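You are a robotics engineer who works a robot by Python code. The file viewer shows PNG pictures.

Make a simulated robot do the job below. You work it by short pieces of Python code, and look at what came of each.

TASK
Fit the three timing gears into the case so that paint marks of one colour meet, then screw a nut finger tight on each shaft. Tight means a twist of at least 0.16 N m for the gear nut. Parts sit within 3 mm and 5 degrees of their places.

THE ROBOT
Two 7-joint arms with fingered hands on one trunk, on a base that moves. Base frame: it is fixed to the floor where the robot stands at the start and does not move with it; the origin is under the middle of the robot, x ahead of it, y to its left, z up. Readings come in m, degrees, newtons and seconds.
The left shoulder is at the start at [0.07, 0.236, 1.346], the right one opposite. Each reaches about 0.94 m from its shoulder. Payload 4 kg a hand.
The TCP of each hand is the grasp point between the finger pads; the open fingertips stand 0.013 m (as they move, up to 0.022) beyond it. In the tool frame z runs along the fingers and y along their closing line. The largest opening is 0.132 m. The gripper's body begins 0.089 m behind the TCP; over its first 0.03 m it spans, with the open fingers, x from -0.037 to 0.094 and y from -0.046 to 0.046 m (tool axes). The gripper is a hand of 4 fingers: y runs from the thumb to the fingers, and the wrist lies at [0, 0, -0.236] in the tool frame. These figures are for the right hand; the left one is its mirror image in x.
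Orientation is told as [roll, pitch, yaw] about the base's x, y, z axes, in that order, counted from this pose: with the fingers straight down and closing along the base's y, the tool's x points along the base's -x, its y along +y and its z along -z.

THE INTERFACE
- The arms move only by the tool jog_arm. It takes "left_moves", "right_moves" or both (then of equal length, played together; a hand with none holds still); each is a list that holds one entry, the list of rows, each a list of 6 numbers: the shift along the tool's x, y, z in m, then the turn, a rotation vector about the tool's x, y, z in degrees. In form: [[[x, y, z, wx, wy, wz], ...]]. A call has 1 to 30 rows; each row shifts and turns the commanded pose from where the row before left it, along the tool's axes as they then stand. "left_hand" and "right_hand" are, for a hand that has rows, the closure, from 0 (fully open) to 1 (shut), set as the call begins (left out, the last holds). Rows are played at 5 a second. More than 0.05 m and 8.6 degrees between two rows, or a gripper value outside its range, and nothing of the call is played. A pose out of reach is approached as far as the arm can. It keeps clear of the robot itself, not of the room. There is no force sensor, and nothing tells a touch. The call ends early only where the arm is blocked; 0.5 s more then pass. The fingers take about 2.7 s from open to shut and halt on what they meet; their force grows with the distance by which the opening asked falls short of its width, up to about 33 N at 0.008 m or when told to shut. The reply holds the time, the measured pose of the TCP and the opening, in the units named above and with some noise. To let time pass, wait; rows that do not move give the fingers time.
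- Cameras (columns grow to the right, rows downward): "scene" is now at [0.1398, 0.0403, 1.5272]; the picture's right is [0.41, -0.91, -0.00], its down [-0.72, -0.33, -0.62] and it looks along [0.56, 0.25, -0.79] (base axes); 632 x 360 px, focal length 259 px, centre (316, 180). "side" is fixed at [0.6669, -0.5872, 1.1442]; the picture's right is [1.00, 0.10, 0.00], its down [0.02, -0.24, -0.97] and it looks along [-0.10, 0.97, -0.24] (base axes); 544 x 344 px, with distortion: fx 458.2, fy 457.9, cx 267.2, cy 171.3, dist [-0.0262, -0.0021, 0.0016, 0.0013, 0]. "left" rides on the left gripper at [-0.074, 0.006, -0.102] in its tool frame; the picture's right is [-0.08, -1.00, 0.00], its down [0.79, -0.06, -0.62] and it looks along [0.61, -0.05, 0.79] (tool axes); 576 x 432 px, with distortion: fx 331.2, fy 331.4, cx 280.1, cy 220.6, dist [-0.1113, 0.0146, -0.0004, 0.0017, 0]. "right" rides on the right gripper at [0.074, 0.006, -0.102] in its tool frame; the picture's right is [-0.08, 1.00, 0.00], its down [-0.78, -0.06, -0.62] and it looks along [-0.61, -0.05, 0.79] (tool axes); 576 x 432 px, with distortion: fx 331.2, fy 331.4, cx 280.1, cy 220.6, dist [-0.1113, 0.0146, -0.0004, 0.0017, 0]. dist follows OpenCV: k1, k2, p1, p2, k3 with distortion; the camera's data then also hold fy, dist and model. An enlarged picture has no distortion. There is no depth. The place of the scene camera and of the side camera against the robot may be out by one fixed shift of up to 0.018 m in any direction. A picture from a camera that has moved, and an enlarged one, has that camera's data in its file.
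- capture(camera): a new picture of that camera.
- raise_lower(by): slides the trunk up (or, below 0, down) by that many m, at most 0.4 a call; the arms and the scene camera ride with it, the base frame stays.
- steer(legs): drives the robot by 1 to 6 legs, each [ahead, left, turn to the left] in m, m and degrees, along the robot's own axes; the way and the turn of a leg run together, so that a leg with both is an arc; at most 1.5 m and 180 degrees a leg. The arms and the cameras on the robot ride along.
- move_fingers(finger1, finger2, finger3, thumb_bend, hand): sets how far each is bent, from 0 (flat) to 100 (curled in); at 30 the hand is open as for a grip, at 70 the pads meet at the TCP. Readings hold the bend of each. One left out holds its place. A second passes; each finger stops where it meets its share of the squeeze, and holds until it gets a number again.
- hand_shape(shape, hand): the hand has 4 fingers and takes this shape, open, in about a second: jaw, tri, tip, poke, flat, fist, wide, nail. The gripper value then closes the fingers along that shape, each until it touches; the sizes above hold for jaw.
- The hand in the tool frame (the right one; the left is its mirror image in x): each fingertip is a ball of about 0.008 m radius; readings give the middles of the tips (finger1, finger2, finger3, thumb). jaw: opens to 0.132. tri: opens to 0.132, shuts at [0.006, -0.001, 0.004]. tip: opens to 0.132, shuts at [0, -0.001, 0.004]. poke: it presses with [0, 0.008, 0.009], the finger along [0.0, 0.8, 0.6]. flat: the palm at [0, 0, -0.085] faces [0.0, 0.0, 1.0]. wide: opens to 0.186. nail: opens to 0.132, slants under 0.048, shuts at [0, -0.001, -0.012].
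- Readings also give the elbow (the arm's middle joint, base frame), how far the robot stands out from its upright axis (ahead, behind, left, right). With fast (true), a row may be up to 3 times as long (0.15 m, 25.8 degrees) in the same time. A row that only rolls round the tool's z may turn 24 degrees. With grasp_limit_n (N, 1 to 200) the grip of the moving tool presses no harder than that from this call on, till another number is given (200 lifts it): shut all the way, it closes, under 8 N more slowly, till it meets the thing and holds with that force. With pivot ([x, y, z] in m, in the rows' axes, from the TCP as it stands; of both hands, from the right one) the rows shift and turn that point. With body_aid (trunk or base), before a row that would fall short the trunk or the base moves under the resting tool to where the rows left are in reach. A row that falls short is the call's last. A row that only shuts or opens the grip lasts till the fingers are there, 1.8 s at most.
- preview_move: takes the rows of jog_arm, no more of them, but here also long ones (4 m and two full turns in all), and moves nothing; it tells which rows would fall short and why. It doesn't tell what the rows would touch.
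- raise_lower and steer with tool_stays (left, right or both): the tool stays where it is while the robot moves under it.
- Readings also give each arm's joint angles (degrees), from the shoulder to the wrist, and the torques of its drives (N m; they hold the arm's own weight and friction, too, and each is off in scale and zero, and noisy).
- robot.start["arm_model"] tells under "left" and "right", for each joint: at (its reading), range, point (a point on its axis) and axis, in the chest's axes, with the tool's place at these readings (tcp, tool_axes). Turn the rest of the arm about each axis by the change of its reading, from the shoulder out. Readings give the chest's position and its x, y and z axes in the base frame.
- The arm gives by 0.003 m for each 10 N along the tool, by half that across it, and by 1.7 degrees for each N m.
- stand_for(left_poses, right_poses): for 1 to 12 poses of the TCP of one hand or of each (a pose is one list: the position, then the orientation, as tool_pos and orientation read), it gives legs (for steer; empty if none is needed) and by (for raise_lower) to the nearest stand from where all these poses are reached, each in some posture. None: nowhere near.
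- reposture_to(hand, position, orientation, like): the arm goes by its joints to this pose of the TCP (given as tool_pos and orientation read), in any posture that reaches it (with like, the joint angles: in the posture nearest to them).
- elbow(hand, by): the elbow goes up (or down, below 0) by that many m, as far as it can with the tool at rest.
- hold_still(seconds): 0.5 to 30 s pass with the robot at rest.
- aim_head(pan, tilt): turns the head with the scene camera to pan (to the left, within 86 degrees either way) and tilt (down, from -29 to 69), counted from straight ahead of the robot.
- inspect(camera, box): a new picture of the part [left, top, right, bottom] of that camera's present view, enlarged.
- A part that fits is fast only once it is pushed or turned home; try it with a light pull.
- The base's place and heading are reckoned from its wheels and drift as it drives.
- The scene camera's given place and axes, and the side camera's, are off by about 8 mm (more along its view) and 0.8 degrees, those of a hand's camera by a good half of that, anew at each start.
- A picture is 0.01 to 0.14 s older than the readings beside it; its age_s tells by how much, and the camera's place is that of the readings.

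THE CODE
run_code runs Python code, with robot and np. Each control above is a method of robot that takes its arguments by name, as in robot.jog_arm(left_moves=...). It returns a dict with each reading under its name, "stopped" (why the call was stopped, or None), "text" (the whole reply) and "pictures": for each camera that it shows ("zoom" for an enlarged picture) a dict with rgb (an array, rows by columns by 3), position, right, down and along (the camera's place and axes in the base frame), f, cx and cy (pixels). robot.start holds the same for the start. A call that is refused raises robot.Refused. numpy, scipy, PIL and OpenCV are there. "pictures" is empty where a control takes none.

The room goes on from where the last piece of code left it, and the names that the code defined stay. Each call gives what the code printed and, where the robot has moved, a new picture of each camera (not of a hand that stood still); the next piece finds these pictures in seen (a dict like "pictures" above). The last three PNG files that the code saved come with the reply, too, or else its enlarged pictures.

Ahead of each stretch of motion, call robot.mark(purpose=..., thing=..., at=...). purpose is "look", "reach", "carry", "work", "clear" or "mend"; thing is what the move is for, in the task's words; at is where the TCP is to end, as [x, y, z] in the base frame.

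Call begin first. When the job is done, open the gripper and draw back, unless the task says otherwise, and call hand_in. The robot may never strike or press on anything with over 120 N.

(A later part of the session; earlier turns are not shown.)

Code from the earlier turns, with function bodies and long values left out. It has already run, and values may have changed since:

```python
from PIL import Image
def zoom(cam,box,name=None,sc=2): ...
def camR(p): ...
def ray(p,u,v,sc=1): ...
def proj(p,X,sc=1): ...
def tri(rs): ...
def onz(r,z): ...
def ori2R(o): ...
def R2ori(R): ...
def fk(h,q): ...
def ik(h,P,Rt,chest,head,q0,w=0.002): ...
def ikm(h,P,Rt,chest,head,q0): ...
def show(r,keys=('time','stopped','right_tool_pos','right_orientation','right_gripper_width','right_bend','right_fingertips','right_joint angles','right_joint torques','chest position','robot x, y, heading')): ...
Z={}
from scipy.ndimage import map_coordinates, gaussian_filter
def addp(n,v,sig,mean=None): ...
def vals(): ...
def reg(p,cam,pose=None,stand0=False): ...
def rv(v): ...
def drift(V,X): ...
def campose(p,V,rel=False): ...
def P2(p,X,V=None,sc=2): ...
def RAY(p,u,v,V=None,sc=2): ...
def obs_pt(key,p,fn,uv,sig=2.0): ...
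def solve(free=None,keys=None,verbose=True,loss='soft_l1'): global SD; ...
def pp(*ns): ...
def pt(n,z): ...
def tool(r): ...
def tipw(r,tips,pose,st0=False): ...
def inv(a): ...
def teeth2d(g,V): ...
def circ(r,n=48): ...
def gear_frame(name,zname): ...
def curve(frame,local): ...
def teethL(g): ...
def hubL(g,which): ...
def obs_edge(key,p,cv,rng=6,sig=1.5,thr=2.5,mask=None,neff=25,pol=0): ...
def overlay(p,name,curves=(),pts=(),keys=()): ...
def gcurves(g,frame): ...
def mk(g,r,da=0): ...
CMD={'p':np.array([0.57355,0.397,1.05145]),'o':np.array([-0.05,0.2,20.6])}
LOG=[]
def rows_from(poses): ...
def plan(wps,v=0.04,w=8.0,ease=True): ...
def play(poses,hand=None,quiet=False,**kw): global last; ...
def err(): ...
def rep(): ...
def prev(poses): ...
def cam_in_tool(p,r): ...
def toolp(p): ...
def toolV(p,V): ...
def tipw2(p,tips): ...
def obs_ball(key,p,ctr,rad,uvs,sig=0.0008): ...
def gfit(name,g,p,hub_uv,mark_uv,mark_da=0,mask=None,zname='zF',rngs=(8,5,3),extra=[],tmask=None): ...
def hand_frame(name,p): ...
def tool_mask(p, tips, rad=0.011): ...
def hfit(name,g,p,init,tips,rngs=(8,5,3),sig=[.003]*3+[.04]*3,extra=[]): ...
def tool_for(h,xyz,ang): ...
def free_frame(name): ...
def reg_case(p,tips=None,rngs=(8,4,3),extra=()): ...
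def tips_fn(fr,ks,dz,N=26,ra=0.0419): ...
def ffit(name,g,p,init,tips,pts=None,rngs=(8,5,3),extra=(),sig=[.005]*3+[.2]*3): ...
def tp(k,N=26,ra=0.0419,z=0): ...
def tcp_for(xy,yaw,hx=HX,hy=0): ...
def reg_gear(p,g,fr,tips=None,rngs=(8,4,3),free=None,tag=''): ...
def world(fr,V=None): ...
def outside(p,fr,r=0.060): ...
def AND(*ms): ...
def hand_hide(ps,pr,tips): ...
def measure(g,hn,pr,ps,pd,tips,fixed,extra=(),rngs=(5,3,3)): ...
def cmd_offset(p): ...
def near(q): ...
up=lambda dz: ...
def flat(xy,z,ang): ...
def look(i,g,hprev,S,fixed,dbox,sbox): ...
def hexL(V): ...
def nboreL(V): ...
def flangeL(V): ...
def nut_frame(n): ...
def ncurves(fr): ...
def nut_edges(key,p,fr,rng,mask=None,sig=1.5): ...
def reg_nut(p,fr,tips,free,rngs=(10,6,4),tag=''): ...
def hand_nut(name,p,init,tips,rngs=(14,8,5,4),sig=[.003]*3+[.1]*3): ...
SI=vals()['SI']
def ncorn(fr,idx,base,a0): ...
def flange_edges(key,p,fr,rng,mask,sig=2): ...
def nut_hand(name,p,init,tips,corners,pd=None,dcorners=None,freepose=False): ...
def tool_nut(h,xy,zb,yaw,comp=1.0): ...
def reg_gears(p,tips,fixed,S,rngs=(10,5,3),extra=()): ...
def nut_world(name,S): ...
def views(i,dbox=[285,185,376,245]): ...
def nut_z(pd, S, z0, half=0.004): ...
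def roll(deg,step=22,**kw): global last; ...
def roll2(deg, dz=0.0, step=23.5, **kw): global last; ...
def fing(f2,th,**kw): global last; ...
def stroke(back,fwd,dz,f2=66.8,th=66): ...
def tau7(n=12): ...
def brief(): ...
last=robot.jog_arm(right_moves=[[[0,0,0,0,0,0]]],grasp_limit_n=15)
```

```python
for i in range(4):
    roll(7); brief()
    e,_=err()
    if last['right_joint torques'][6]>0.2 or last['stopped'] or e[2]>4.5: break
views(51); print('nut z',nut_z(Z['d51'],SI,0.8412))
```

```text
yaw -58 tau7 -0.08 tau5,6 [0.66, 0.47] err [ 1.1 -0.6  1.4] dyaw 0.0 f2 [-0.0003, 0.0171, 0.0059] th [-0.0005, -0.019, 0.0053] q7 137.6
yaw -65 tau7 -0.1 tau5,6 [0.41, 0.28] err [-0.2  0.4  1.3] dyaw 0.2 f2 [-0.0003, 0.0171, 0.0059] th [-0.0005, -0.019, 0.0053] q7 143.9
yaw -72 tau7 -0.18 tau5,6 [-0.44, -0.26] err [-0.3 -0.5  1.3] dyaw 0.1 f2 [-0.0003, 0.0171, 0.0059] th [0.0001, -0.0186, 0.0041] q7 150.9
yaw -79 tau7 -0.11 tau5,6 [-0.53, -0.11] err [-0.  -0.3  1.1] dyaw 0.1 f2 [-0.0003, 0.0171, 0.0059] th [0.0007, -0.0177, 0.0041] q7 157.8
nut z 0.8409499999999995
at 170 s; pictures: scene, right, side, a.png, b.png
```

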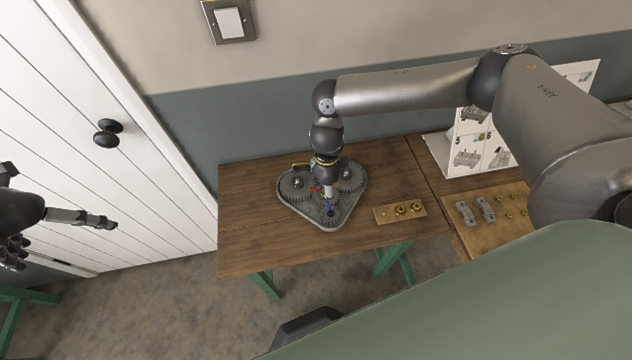

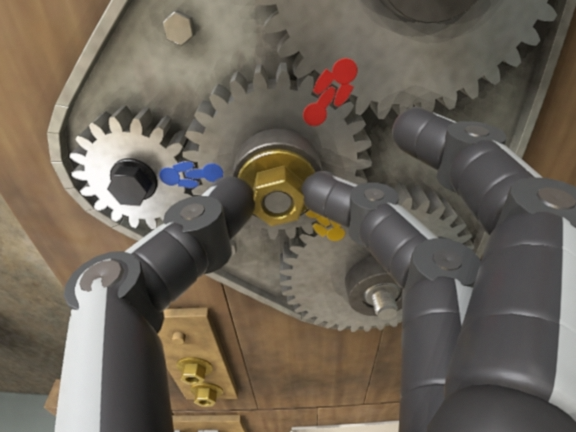

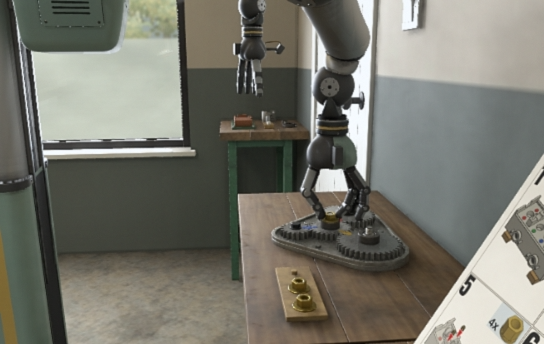

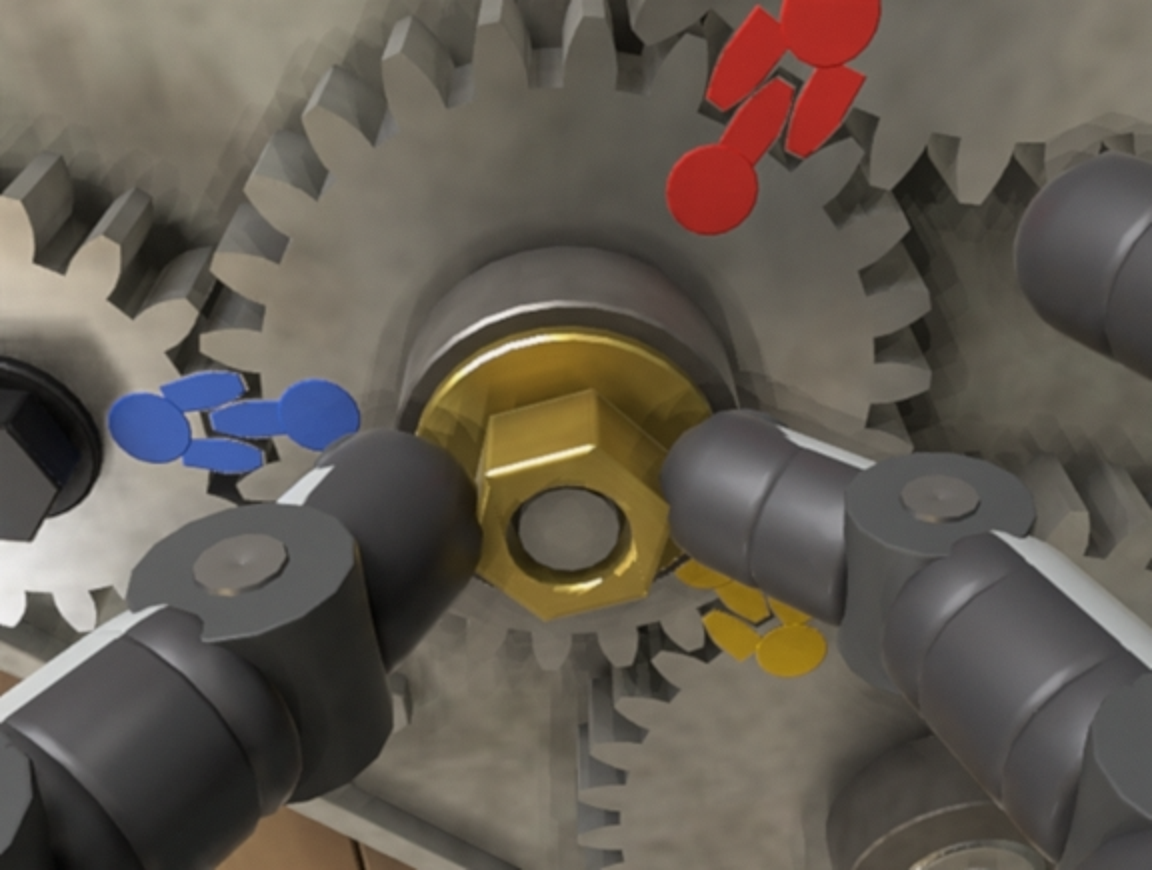

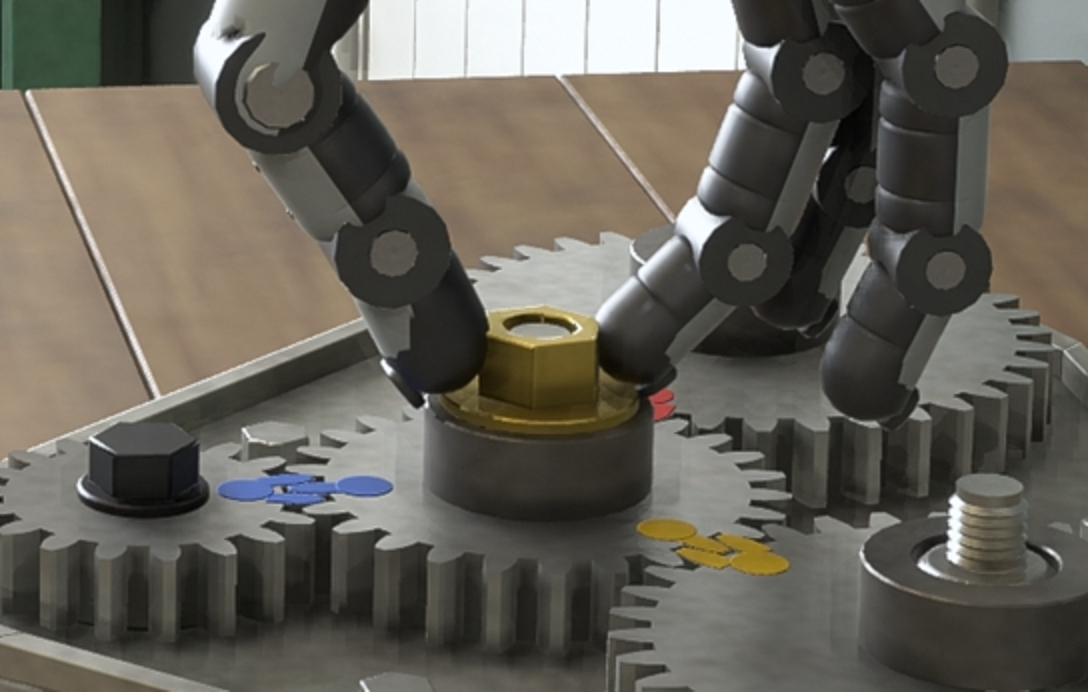

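```python
def goto(p,o,**kw):
    return play(plan([np.r_[p,o]],v=0.04,w=8.0,ease=False),quiet=True,**kw)
fing(60.5,60.5)
roll2(-96,grasp_limit_n=26)
goto([0.7035,0.2605,0.8540],[4.5,0,24.0]); brief()
fing(68.3,67.5); brief(); rep()
views(52)
```

```text
yaw 24 tau7 -0.18 tau5,6 [0.15, 0.33] err [ 0.3 -0.7 -0.3] dyaw 0.0 f2 [-0.0001, 0.0243, 0.0059] th [0.0001, -0.0257, 0.0042] q7 54.8
yaw 24 tau7 -0.13 tau5,6 [0.82, 0.52] err [ 1.  -3.   2.6] dyaw 0.0 f2 [-0.0005, 0.0184, 0.0089] th [0.0013, -0.0136, 0.0041] q7 54.9
t 175.1 pos [0.7045, 0.2575, 0.8566] [4.3, -0.2, 24.0] err mm [ 1.  -3.   2.6] [-0.2 -0.2  0. ] w 0.0521
  tips [[0.0227, 0.0495, 0.0045], [-0.0005, 0.0184, 0.0089], [-0.0237, 0.0489, 0.0052], [0.0013, -0.0136, 0.0041]] bend [45.0, 63.0, 45.0, 67.0]
  q [81.1, 39.9, -109.7, 99.8, -62.3, -8.6, 54.9] tau [16.87, 1.14, 8.2, 2.31, 0.82, 0.52, -0.13] chest z 1.3431
at 175 s; pictures: scene, right, side, a.png, b.png
```

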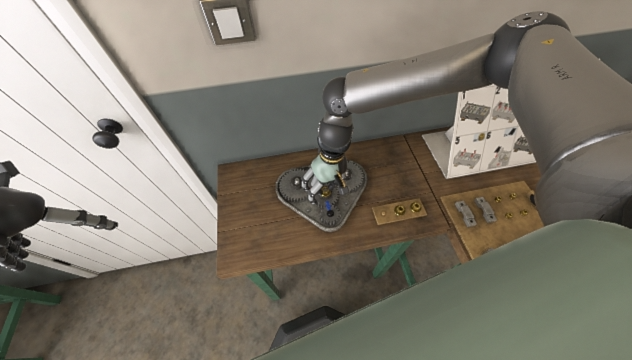

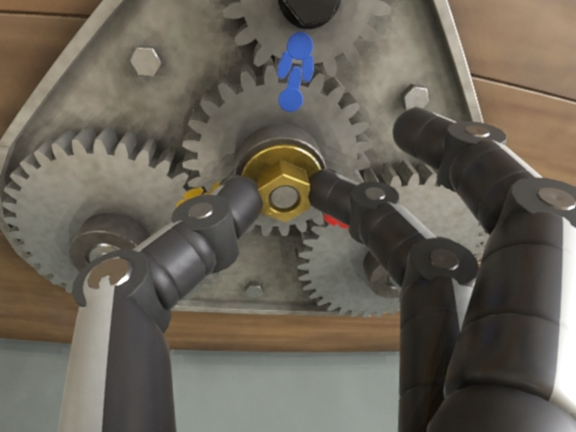

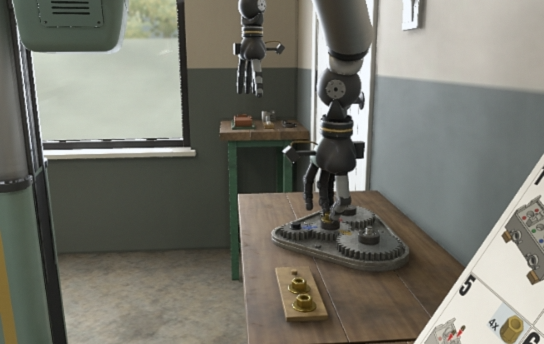

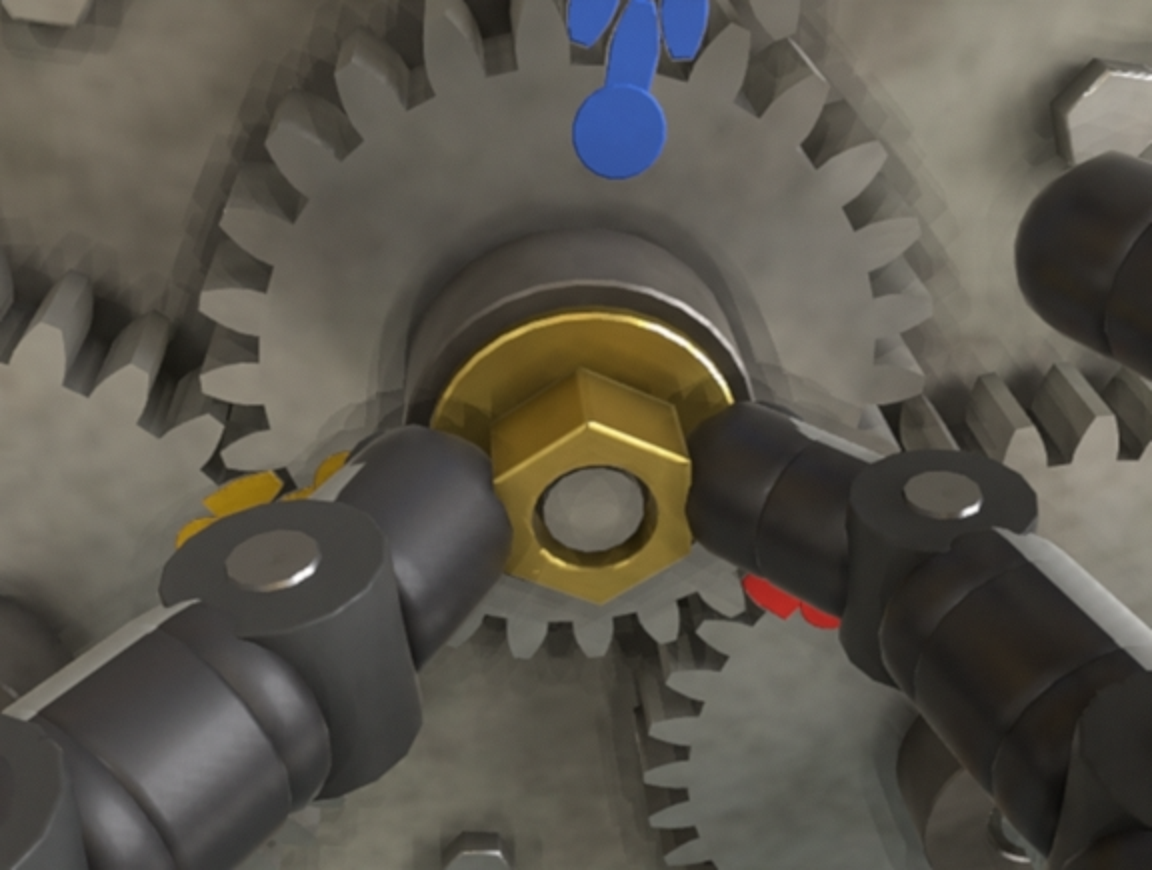

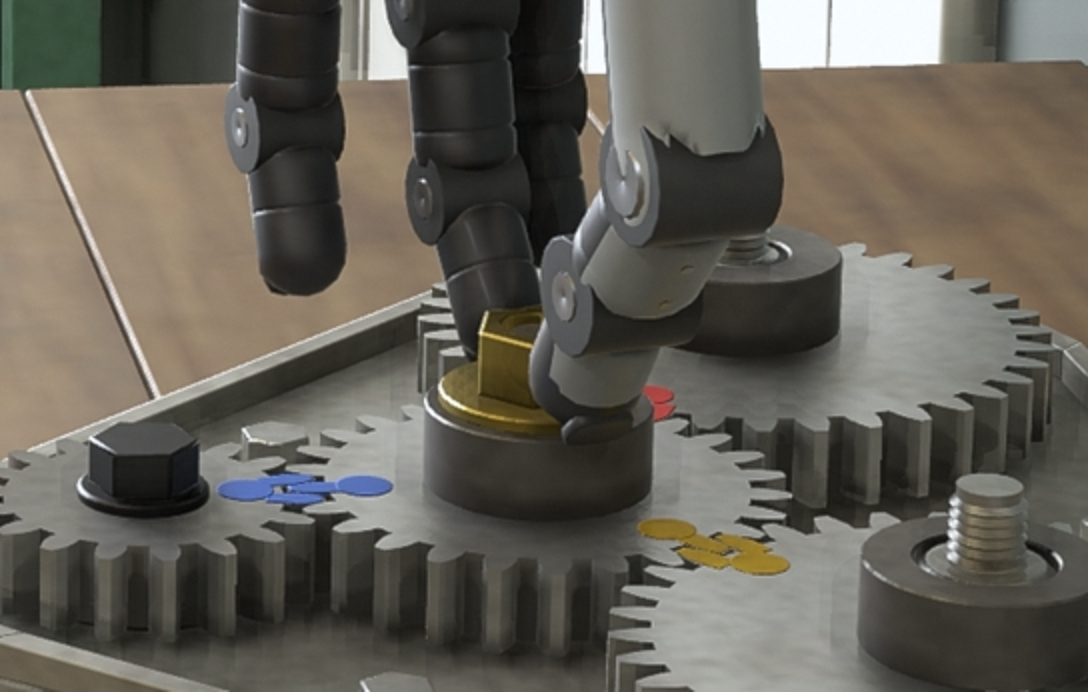

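```python
def twist(deg):
    return goto(CMD['p'].copy(),CMD['o']-np.array([0,0,deg]))
T=[]
for d in (7,5,4,4,4,4,4):
    twist(d); brief(); t=last['right_joint torques'][6]; T.append(t); e,_=err()
    if t>0.17 or last['stopped'] or e[2]>5.5 or (len(T)>2 and t<max(T)-0.09): break
views(53)
```

```text
yaw 17 tau7 -0.02 tau5,6 [0.3, 0.52] err [ 0.8 -1.   2.8] dyaw 0.3 f2 [0.0001, 0.0154, 0.0071] th [0.0002, -0.0174, 0.0036] q7 61.4
yaw 12 tau7 -0.01 tau5,6 [0.15, 0.64] err [ 1.7 -1.9  2.5] dyaw 0.5 f2 [0.0001, 0.0154, 0.0071] th [-0.0004, -0.0156, 0.0045] q7 66.3
yaw 8 tau7 -0.05 tau5,6 [0.38, 0.24] err [ 1.2 -1.8  2.4] dyaw 0.5 f2 [0.0001, 0.0154, 0.0071] th [-0.0004, -0.0156, 0.0045] q7 69.6
yaw 4 tau7 0.0 tau5,6 [1.4, 0.73] err [ 2.5 -2.9  3.3] dyaw 0.4 f2 [-0.0006, 0.0185, 0.0081] th [-0.0002, -0.0157, 0.0051] q7 73.8
yaw 0 tau7 -0.04 tau5,6 [1.32, 1.42] err [ 3.  -2.6  3.2] dyaw 0.0 f2 [-0.0006, 0.0185, 0.0081] th [0.001, -0.0148, 0.006] q7 78.3
yaw -4 tau7 -0.04 tau5,6 [1.24, 1.29] err [ 3.4 -2.7  3.1] dyaw 0.1 f2 [-0.0006, 0.0185, 0.0081] th [0.001, -0.0148, 0.006] q7 82.0
yaw -8 tau7 0.0 tau5,6 [1.41, 1.98] err [ 3.4 -3.1  3.1] dyaw 0.2 f2 [-0.0006, 0.0185, 0.0081] th [0.001, -0.0148, 0.006] q7 86.3
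at 179 s; pictures: scene, right, side, a.png, b.png
```

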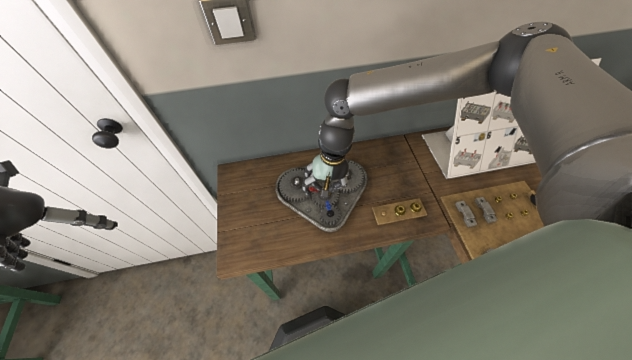

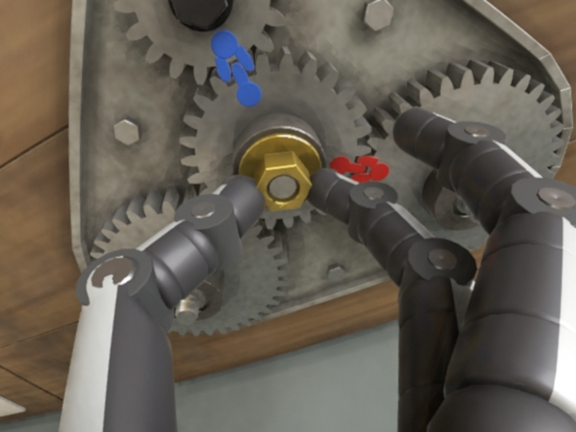

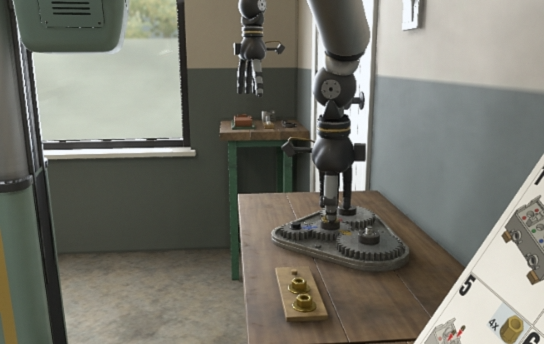

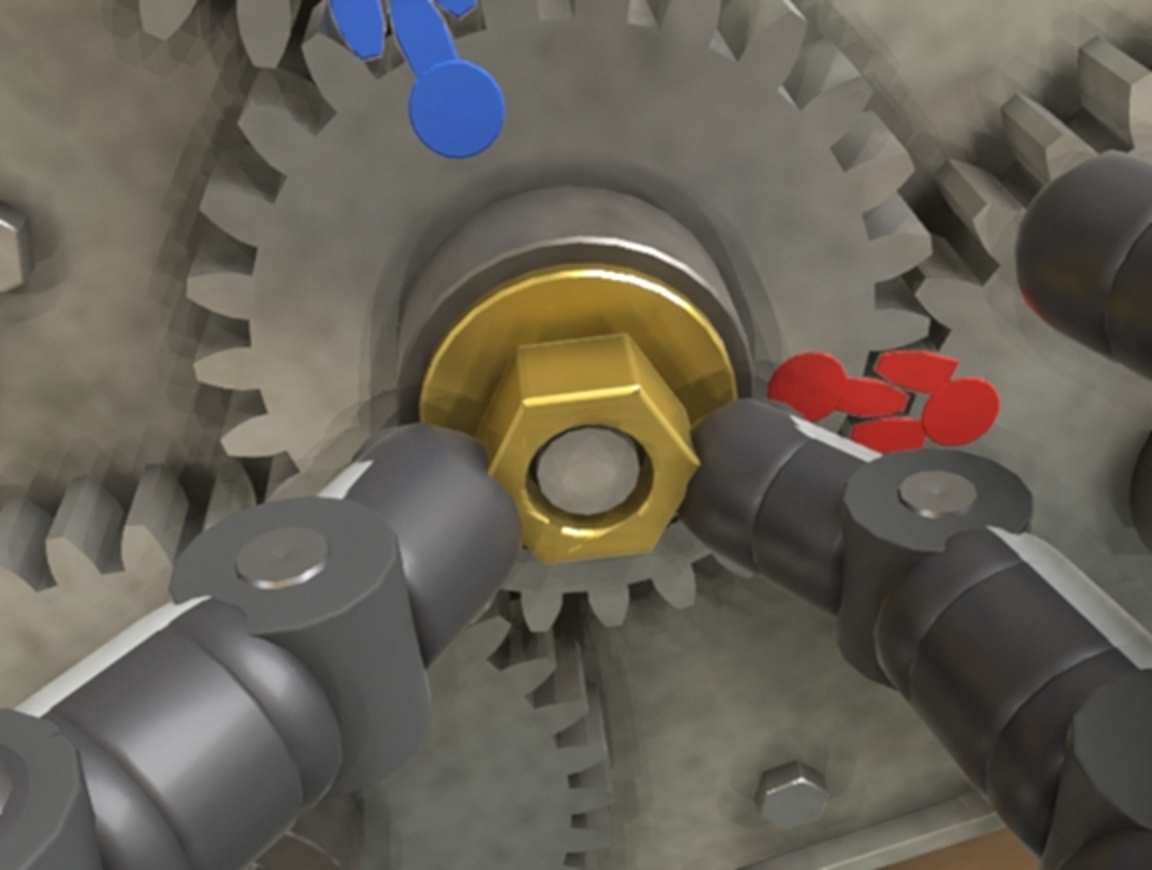

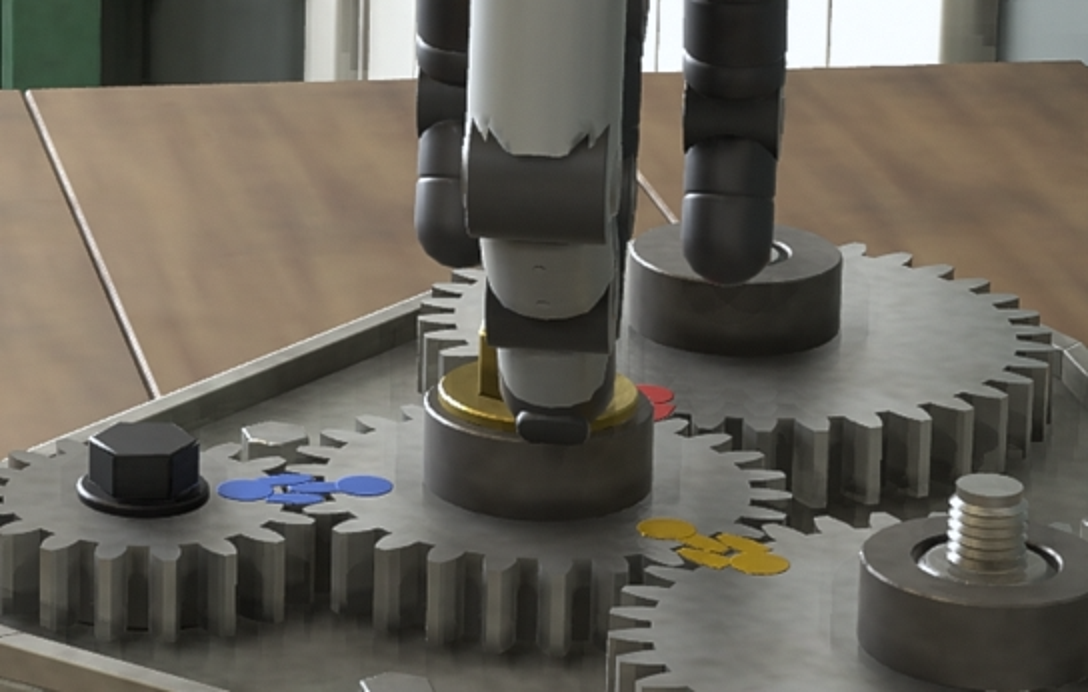

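```python
print([ (i,l[1].get('right_shape')) for i,l in enumerate(LOG) if l[1].get('right_shape') not in ('jaw','fingers')][:5])
fing(60.5,60.5)
play(plan([[0.7035,0.2605,0.8555,3.0,0,83.0]],v=0.04,w=8.4,ease=False),quiet=True,grasp_limit_n=16); brief()
last=robot.hand_shape(shape='tip',hand='right'); rep()
views(54,[255,150,406,245])
```

```text
[(18, 'tri'), (19, 'tri'), (20, 'tri'), (21, 'tri'), (22, 'tri')]
yaw 83 tau7 -0.09 tau5,6 [-0.1, 0.32] err [-0.7 -0.9  0. ] dyaw 0.1 f2 [0.0004, 0.0236, 0.0068] th [-0.0001, -0.0272, 0.0041] q7 0.0
t 184.1 pos [0.7027, 0.2596, 0.8554] [3.1, -0.2, 83.0] err mm [-0.8 -0.9 -0.1] [ 0.1 -0.2  0. ] w 0.132
  tips [[0.0233, 0.0973, -0.0078], [-0.0005, 0.0716, 0.0062], [-0.0233, 0.1021, -0.0107], [0.0001, -0.0732, 0.0052]] bend [5.0, 31.0, 1.0, 31.0]
  q [87.1, 34.5, -118.3, 98.2, -60.4, -3.6, 0.2] tau [19.52, 2.14, 8.13, 0.89, -0.11, 0.29, -0.13] chest z 1.3415
at 184 s; pictures: scene, right, side, a.png, b.png
```

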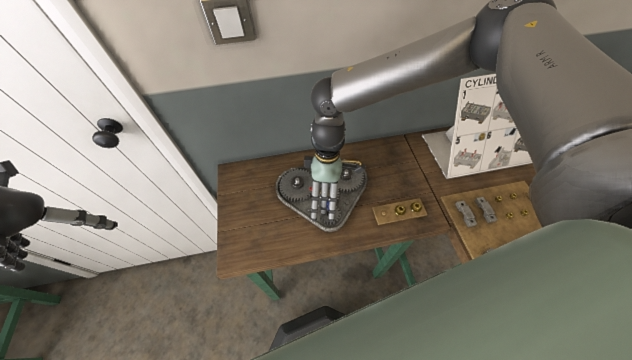

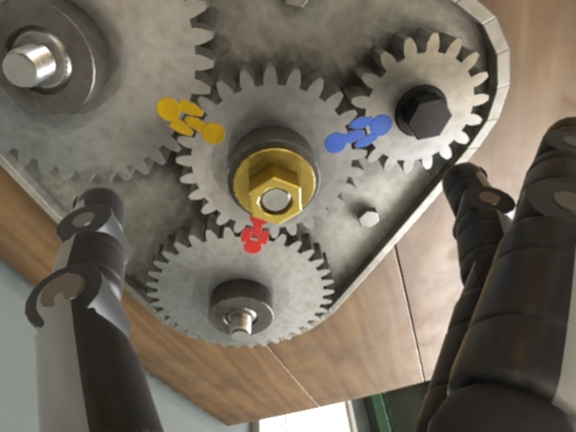

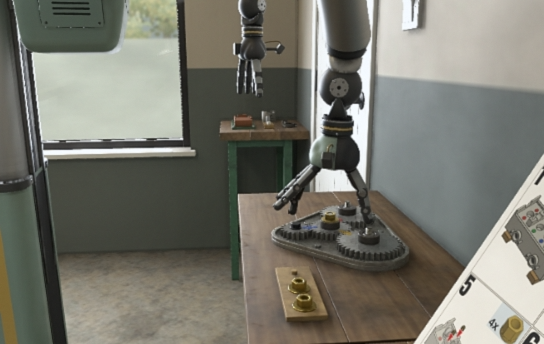

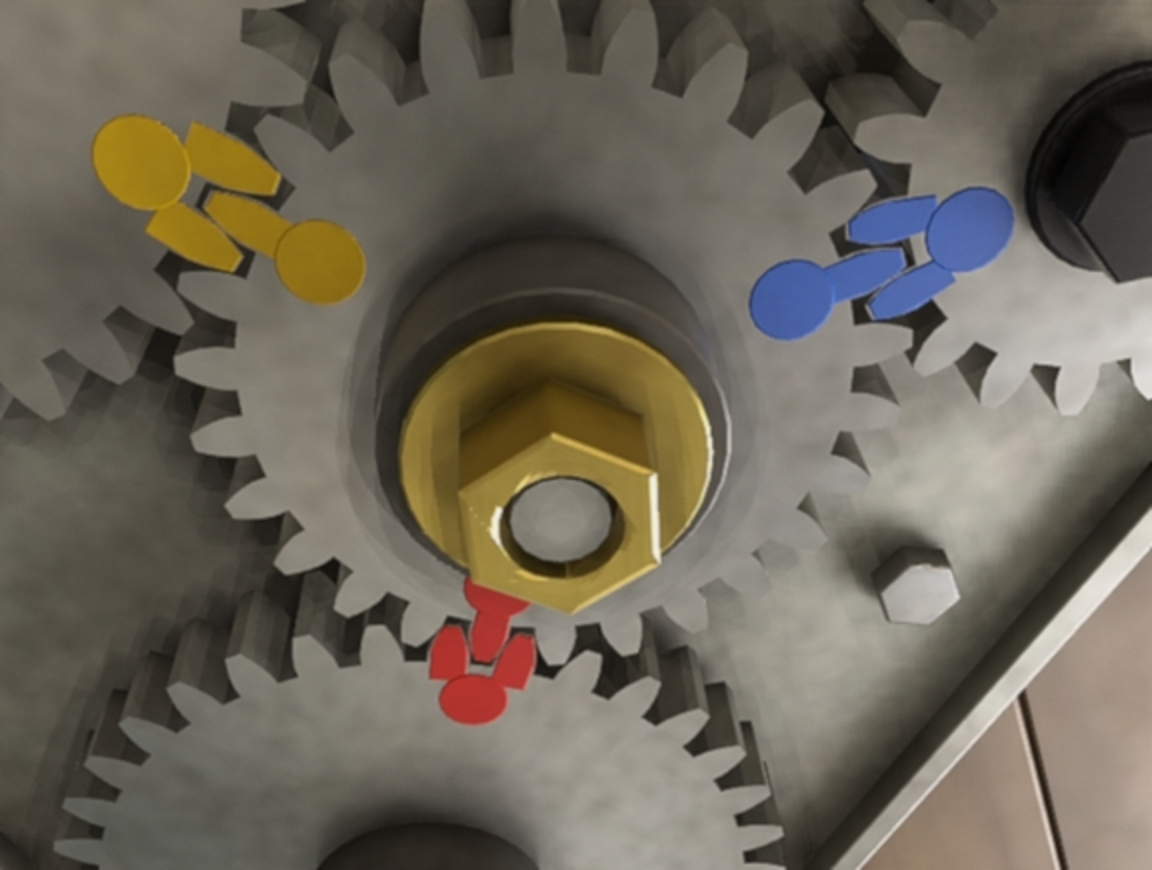

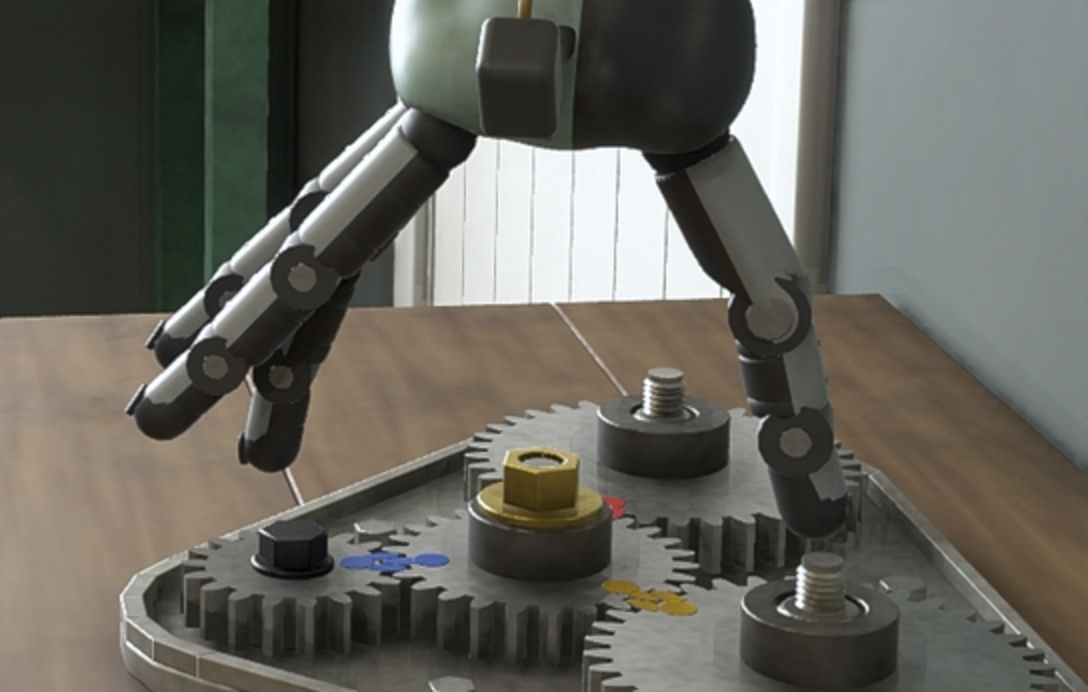

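```python
Z0=[0.,0,0,0,0,0]
last=robot.jog_arm(right_moves=[[Z0]*6],right_hand=0.92,grasp_limit_n=16); rep()
views(55)
```

```text
t 188.2 pos [0.7021, 0.2596, 0.8557] [3.4, -0.1, 83.1] err mm [-1.4 -0.9  0.2] [ 0.4 -0.1  0.1] w 0.0191
  tips [[0.0234, 0.0774, 0.0027], [0.0002, 0.0138, 0.005], [-0.0231, 0.0793, 0.003], [0.0003, -0.0185, 0.0011]] bend [26.0, 66.0, 25.0, 63.0]
  q [87.0, 34.5, -118.3, 98.1, -60.4, -3.3, 0.1] tau [21.25, 2.64, 8.52, -0.58, -0.18, -0.59, -0.14] chest z 1.3415
at 188 s; pictures: scene, right, side, a.png, b.png
```

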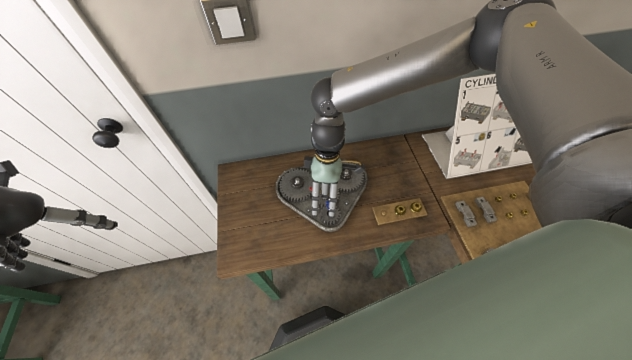

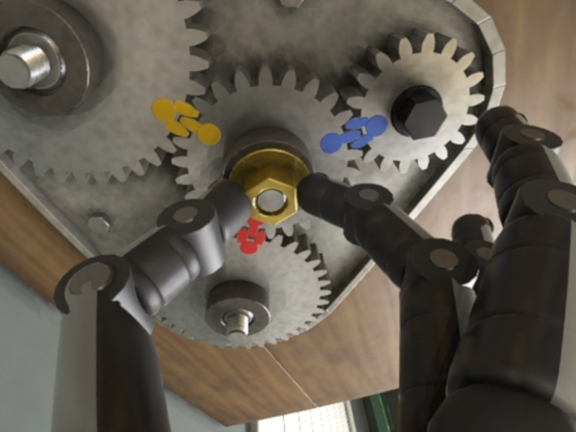

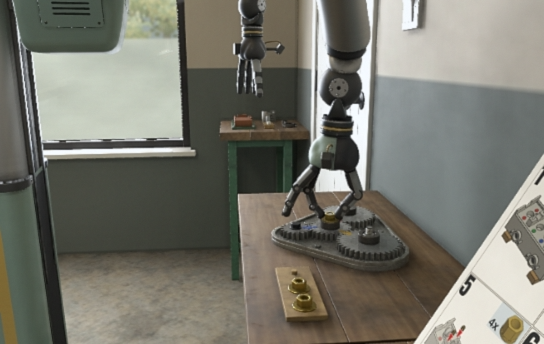

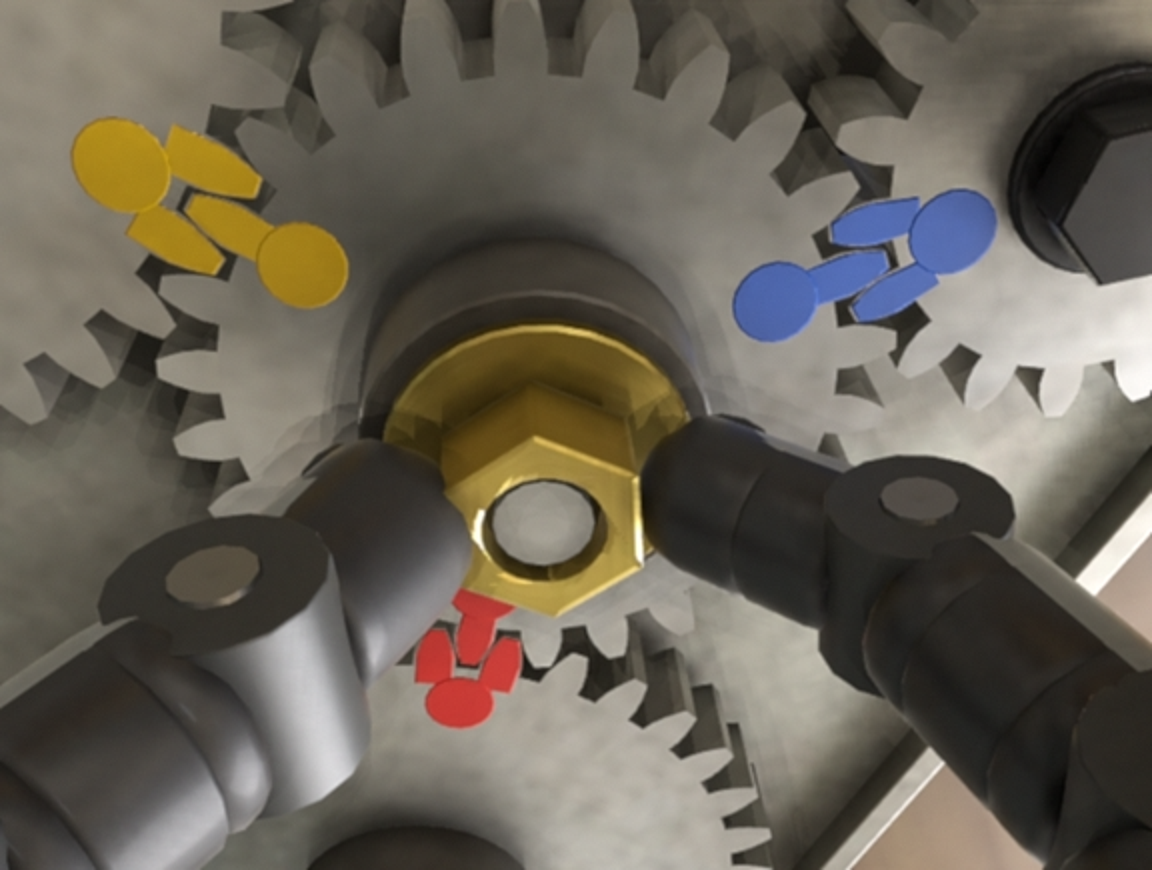

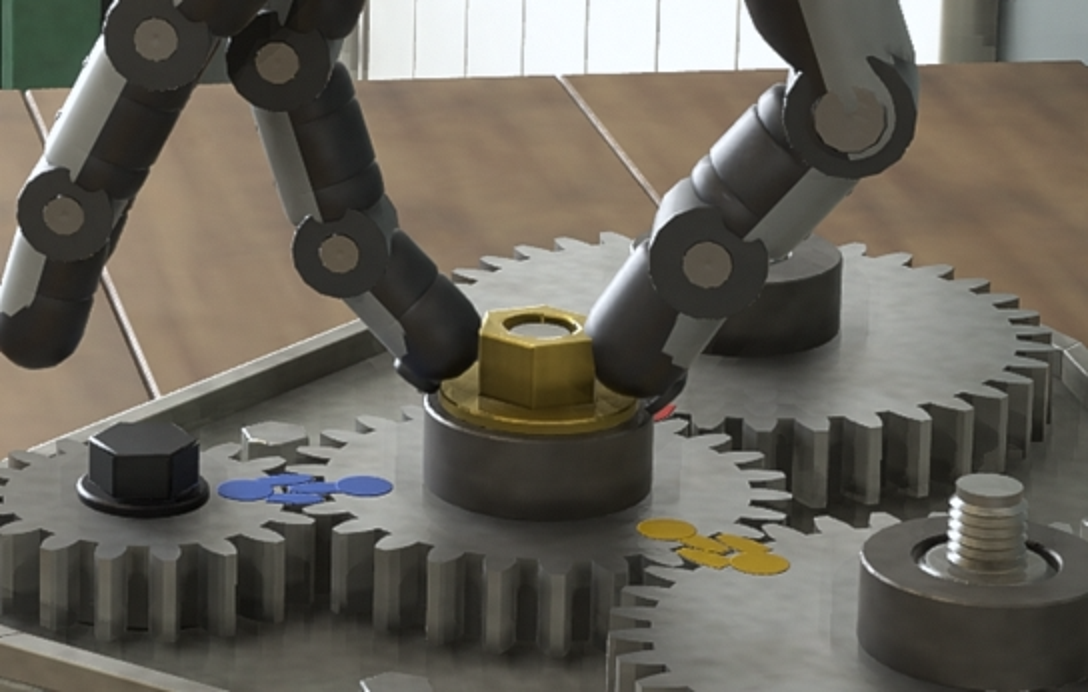

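```python
im=Image.fromarray(Z['d55']['rgb']).crop((180,130,370,240)); im=im.resize((im.width*6,im.height*6),Image.BICUBIC)
a=np.asarray(im).astype(float); a=255*(a/255)**0.7; Image.fromarray(a.astype('uint8')).save('c.png')
```

```text
at 188 s; pictures: c.png
```

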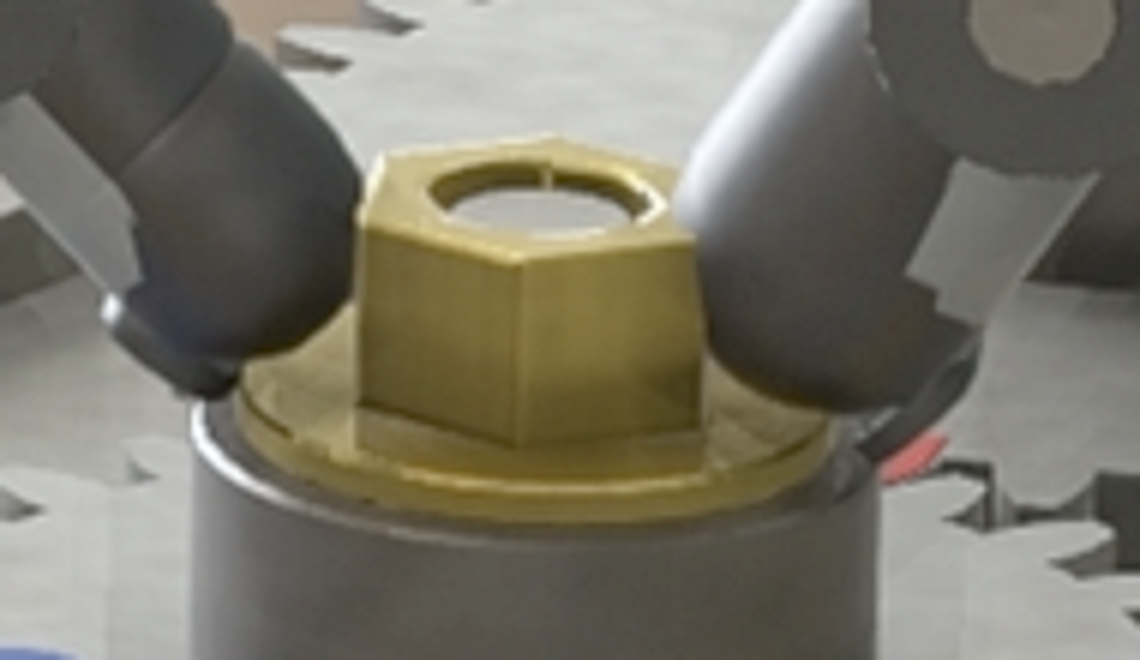

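```python
T=[]
for d in (5,4,4,4,4):
    twist(d); brief(); print('   w',last['right_gripper_width']); t=last['right_joint torques'][6]; T.append(t); e,_=err()
    if t>0.2 or last['stopped'] or e[2]>5.5 or (len(T)>2 and t<max(T)-0.09): break
views(56)
```

```text
yaw 78 tau7 -0.01 tau5,6 [-0.23, -0.76] err [-1.4 -1.3  0.4] dyaw 0.4 f2 [0.0002, 0.0138, 0.005] th [0.0003, -0.0185, 0.0011] q7 4.7
   w 0.019
yaw 74 tau7 -0.07 tau5,6 [-0.19, -0.51] err [-1.4 -0.5  0.4] dyaw 0.8 f2 [0.0002, 0.0138, 0.005] th [0.0003, -0.0185, 0.0011] q7 8.1
   w 0.019
yaw 70 tau7 -0.04 tau5,6 [-0.34, -0.61] err [-2.3  2.  -0.3] dyaw 0.4 f2 [0.0002, 0.0138, 0.005] th [0.0003, -0.0185, 0.0011] q7 11.9
   w 0.0187
yaw 66 tau7 -0.03 tau5,6 [-0.94, -0.69] err [-1.8  2.5 -0.2] dyaw 0.3 f2 [0.0002, 0.0138, 0.005] th [0.0003, -0.0185, 0.0011] q7 15.7
   w 0.0186
yaw 62 tau7 -0.01 tau5,6 [-0.88, -0.34] err [-1.1  2.   0.7] dyaw 0.4 f2 [0.0002, 0.0138, 0.005] th [0.0003, -0.0185, 0.0011] q7 20.2
   w 0.0186
at 191 s; pictures: scene, right, side, a.png, b.png
```

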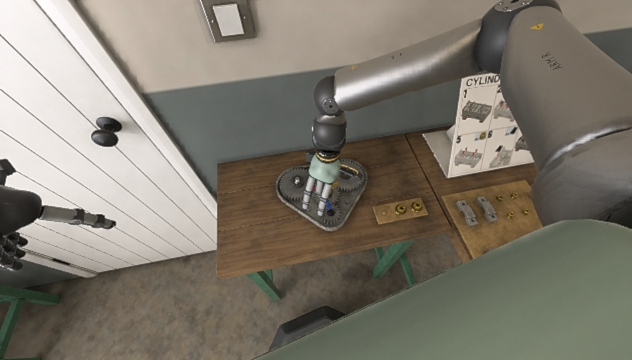

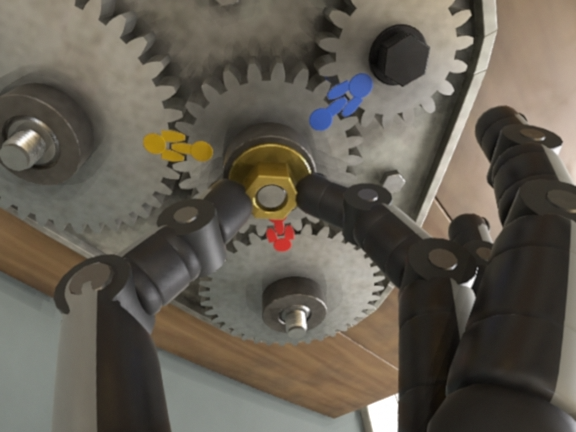

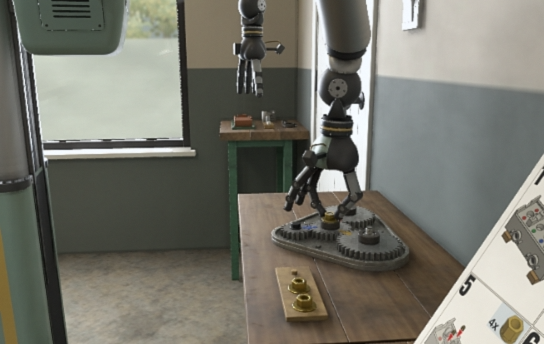

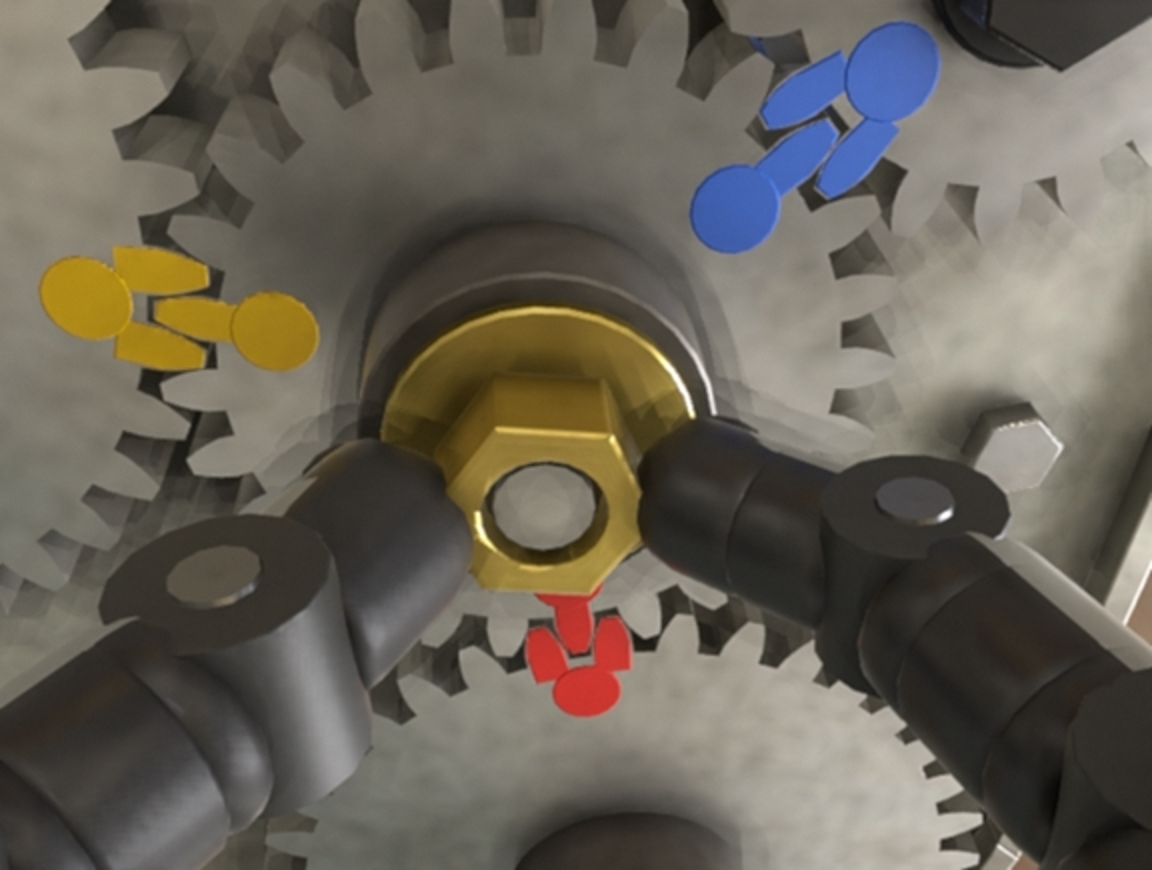

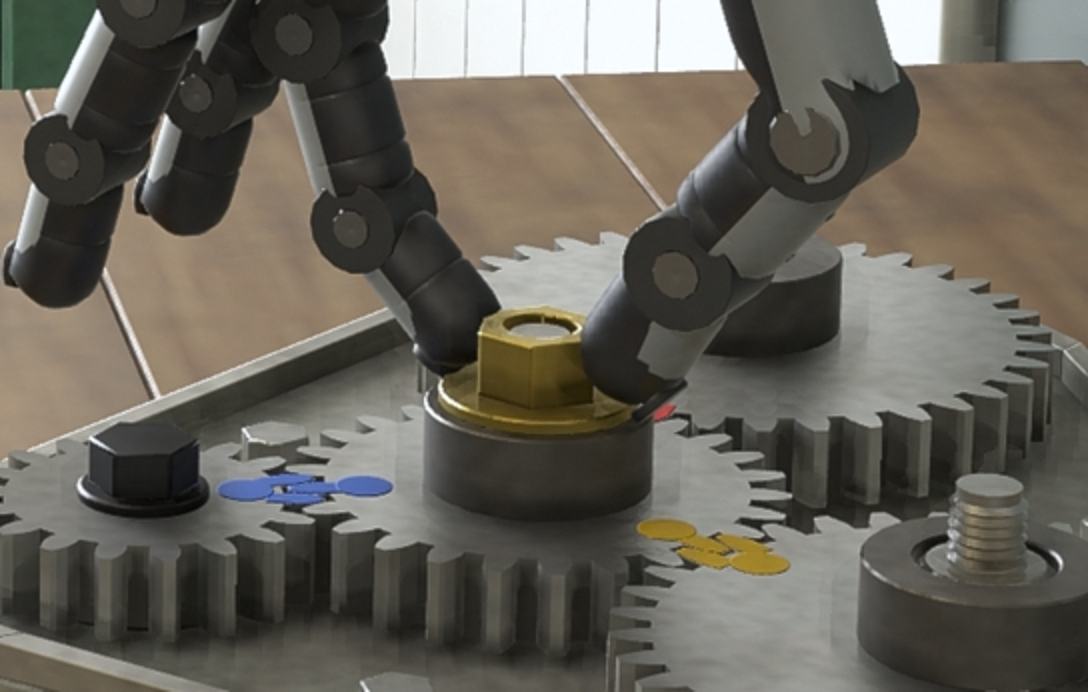

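```python
def nut_strip(pd,S,zb,rad=0.0105):
    # brightness across the nut's side, against the sideways offset (mm) from the shaft axis
    V=vals(); cam=campose(pd,V)[1]; az=np.arctan2(cam[1]-S[1],cam[0]-S[0]); e=np.array([np.cos(az),np.sin(az)]); r=np.array([-e[1],e[0]])
    s=np.arange(-0.012,0.012,0.00002); Y=pd['rgb'].astype(float)[...,:2].mean(-1); out=[]
    for z in zb+np.linspace(0.0045,0.0115,15):
        uv=(P2(pd,np.c_[S[0]+rad*e[0]+s*r[0],S[1]+rad*e[1]+s*r[1],np.full(len(s),z)],V)+0.5)/2-0.5
        out.append(map_coordinates(Y,[uv[:,1],uv[:,0]],order=3))
    return s*1000,np.mean(out,0),np.degrees(az)
import matplotlib; matplotlib.use('Agg'); import matplotlib.pyplot as plt
```

```text
Traceback (most recent call last):
  File "code87", line 10, in <module>
    import matplotlib; matplotlib.use('Agg'); import matplotlib.pyplot as plt
    ^^^^^^^^^^^^^^^^^
ModuleNotFoundError: No module named 'matplotlib'
at 191 s; pictures: none, as the robot has not moved
```

```python
from scipy.ndimage import gaussian_filter1d
def nut_edge(pd,S,zb,lo=-6,hi=6):
    s,y,az=nut_strip(pd,S,zb); g=np.abs(gaussian_filter1d(y,10,order=1)); m=(s>lo)&(s<hi); j=np.argmax(g*m)
    return s[j],az+np.degrees(np.arcsin(s[j]/10.97))
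for i in (50,51,54,55,56):
    print(i,np.round(nut_edge(Z[f'd{i}'],SI,0.841,-4,3),2))
ims=[Image.fromarray(Z[f'd{i}']['rgb']).crop((210,140,330,225)).resize((480,340),Image.BICUBIC) for i in (50,51,52,53,55,56)]
W=Image.new('RGB',(1440,680))
for k,im in enumerate(ims): W.paste(im,((k%3)*480,(k//3)*340))
W.save('c.png')
```

```text
50 [ -0.8  -96.71]
51 [ -0.86 -97.02]
54 [ -1.02 -97.86]
55 [ -0.94 -97.44]
56 [ -1.14 -98.49]
at 191 s; pictures: c.png
```

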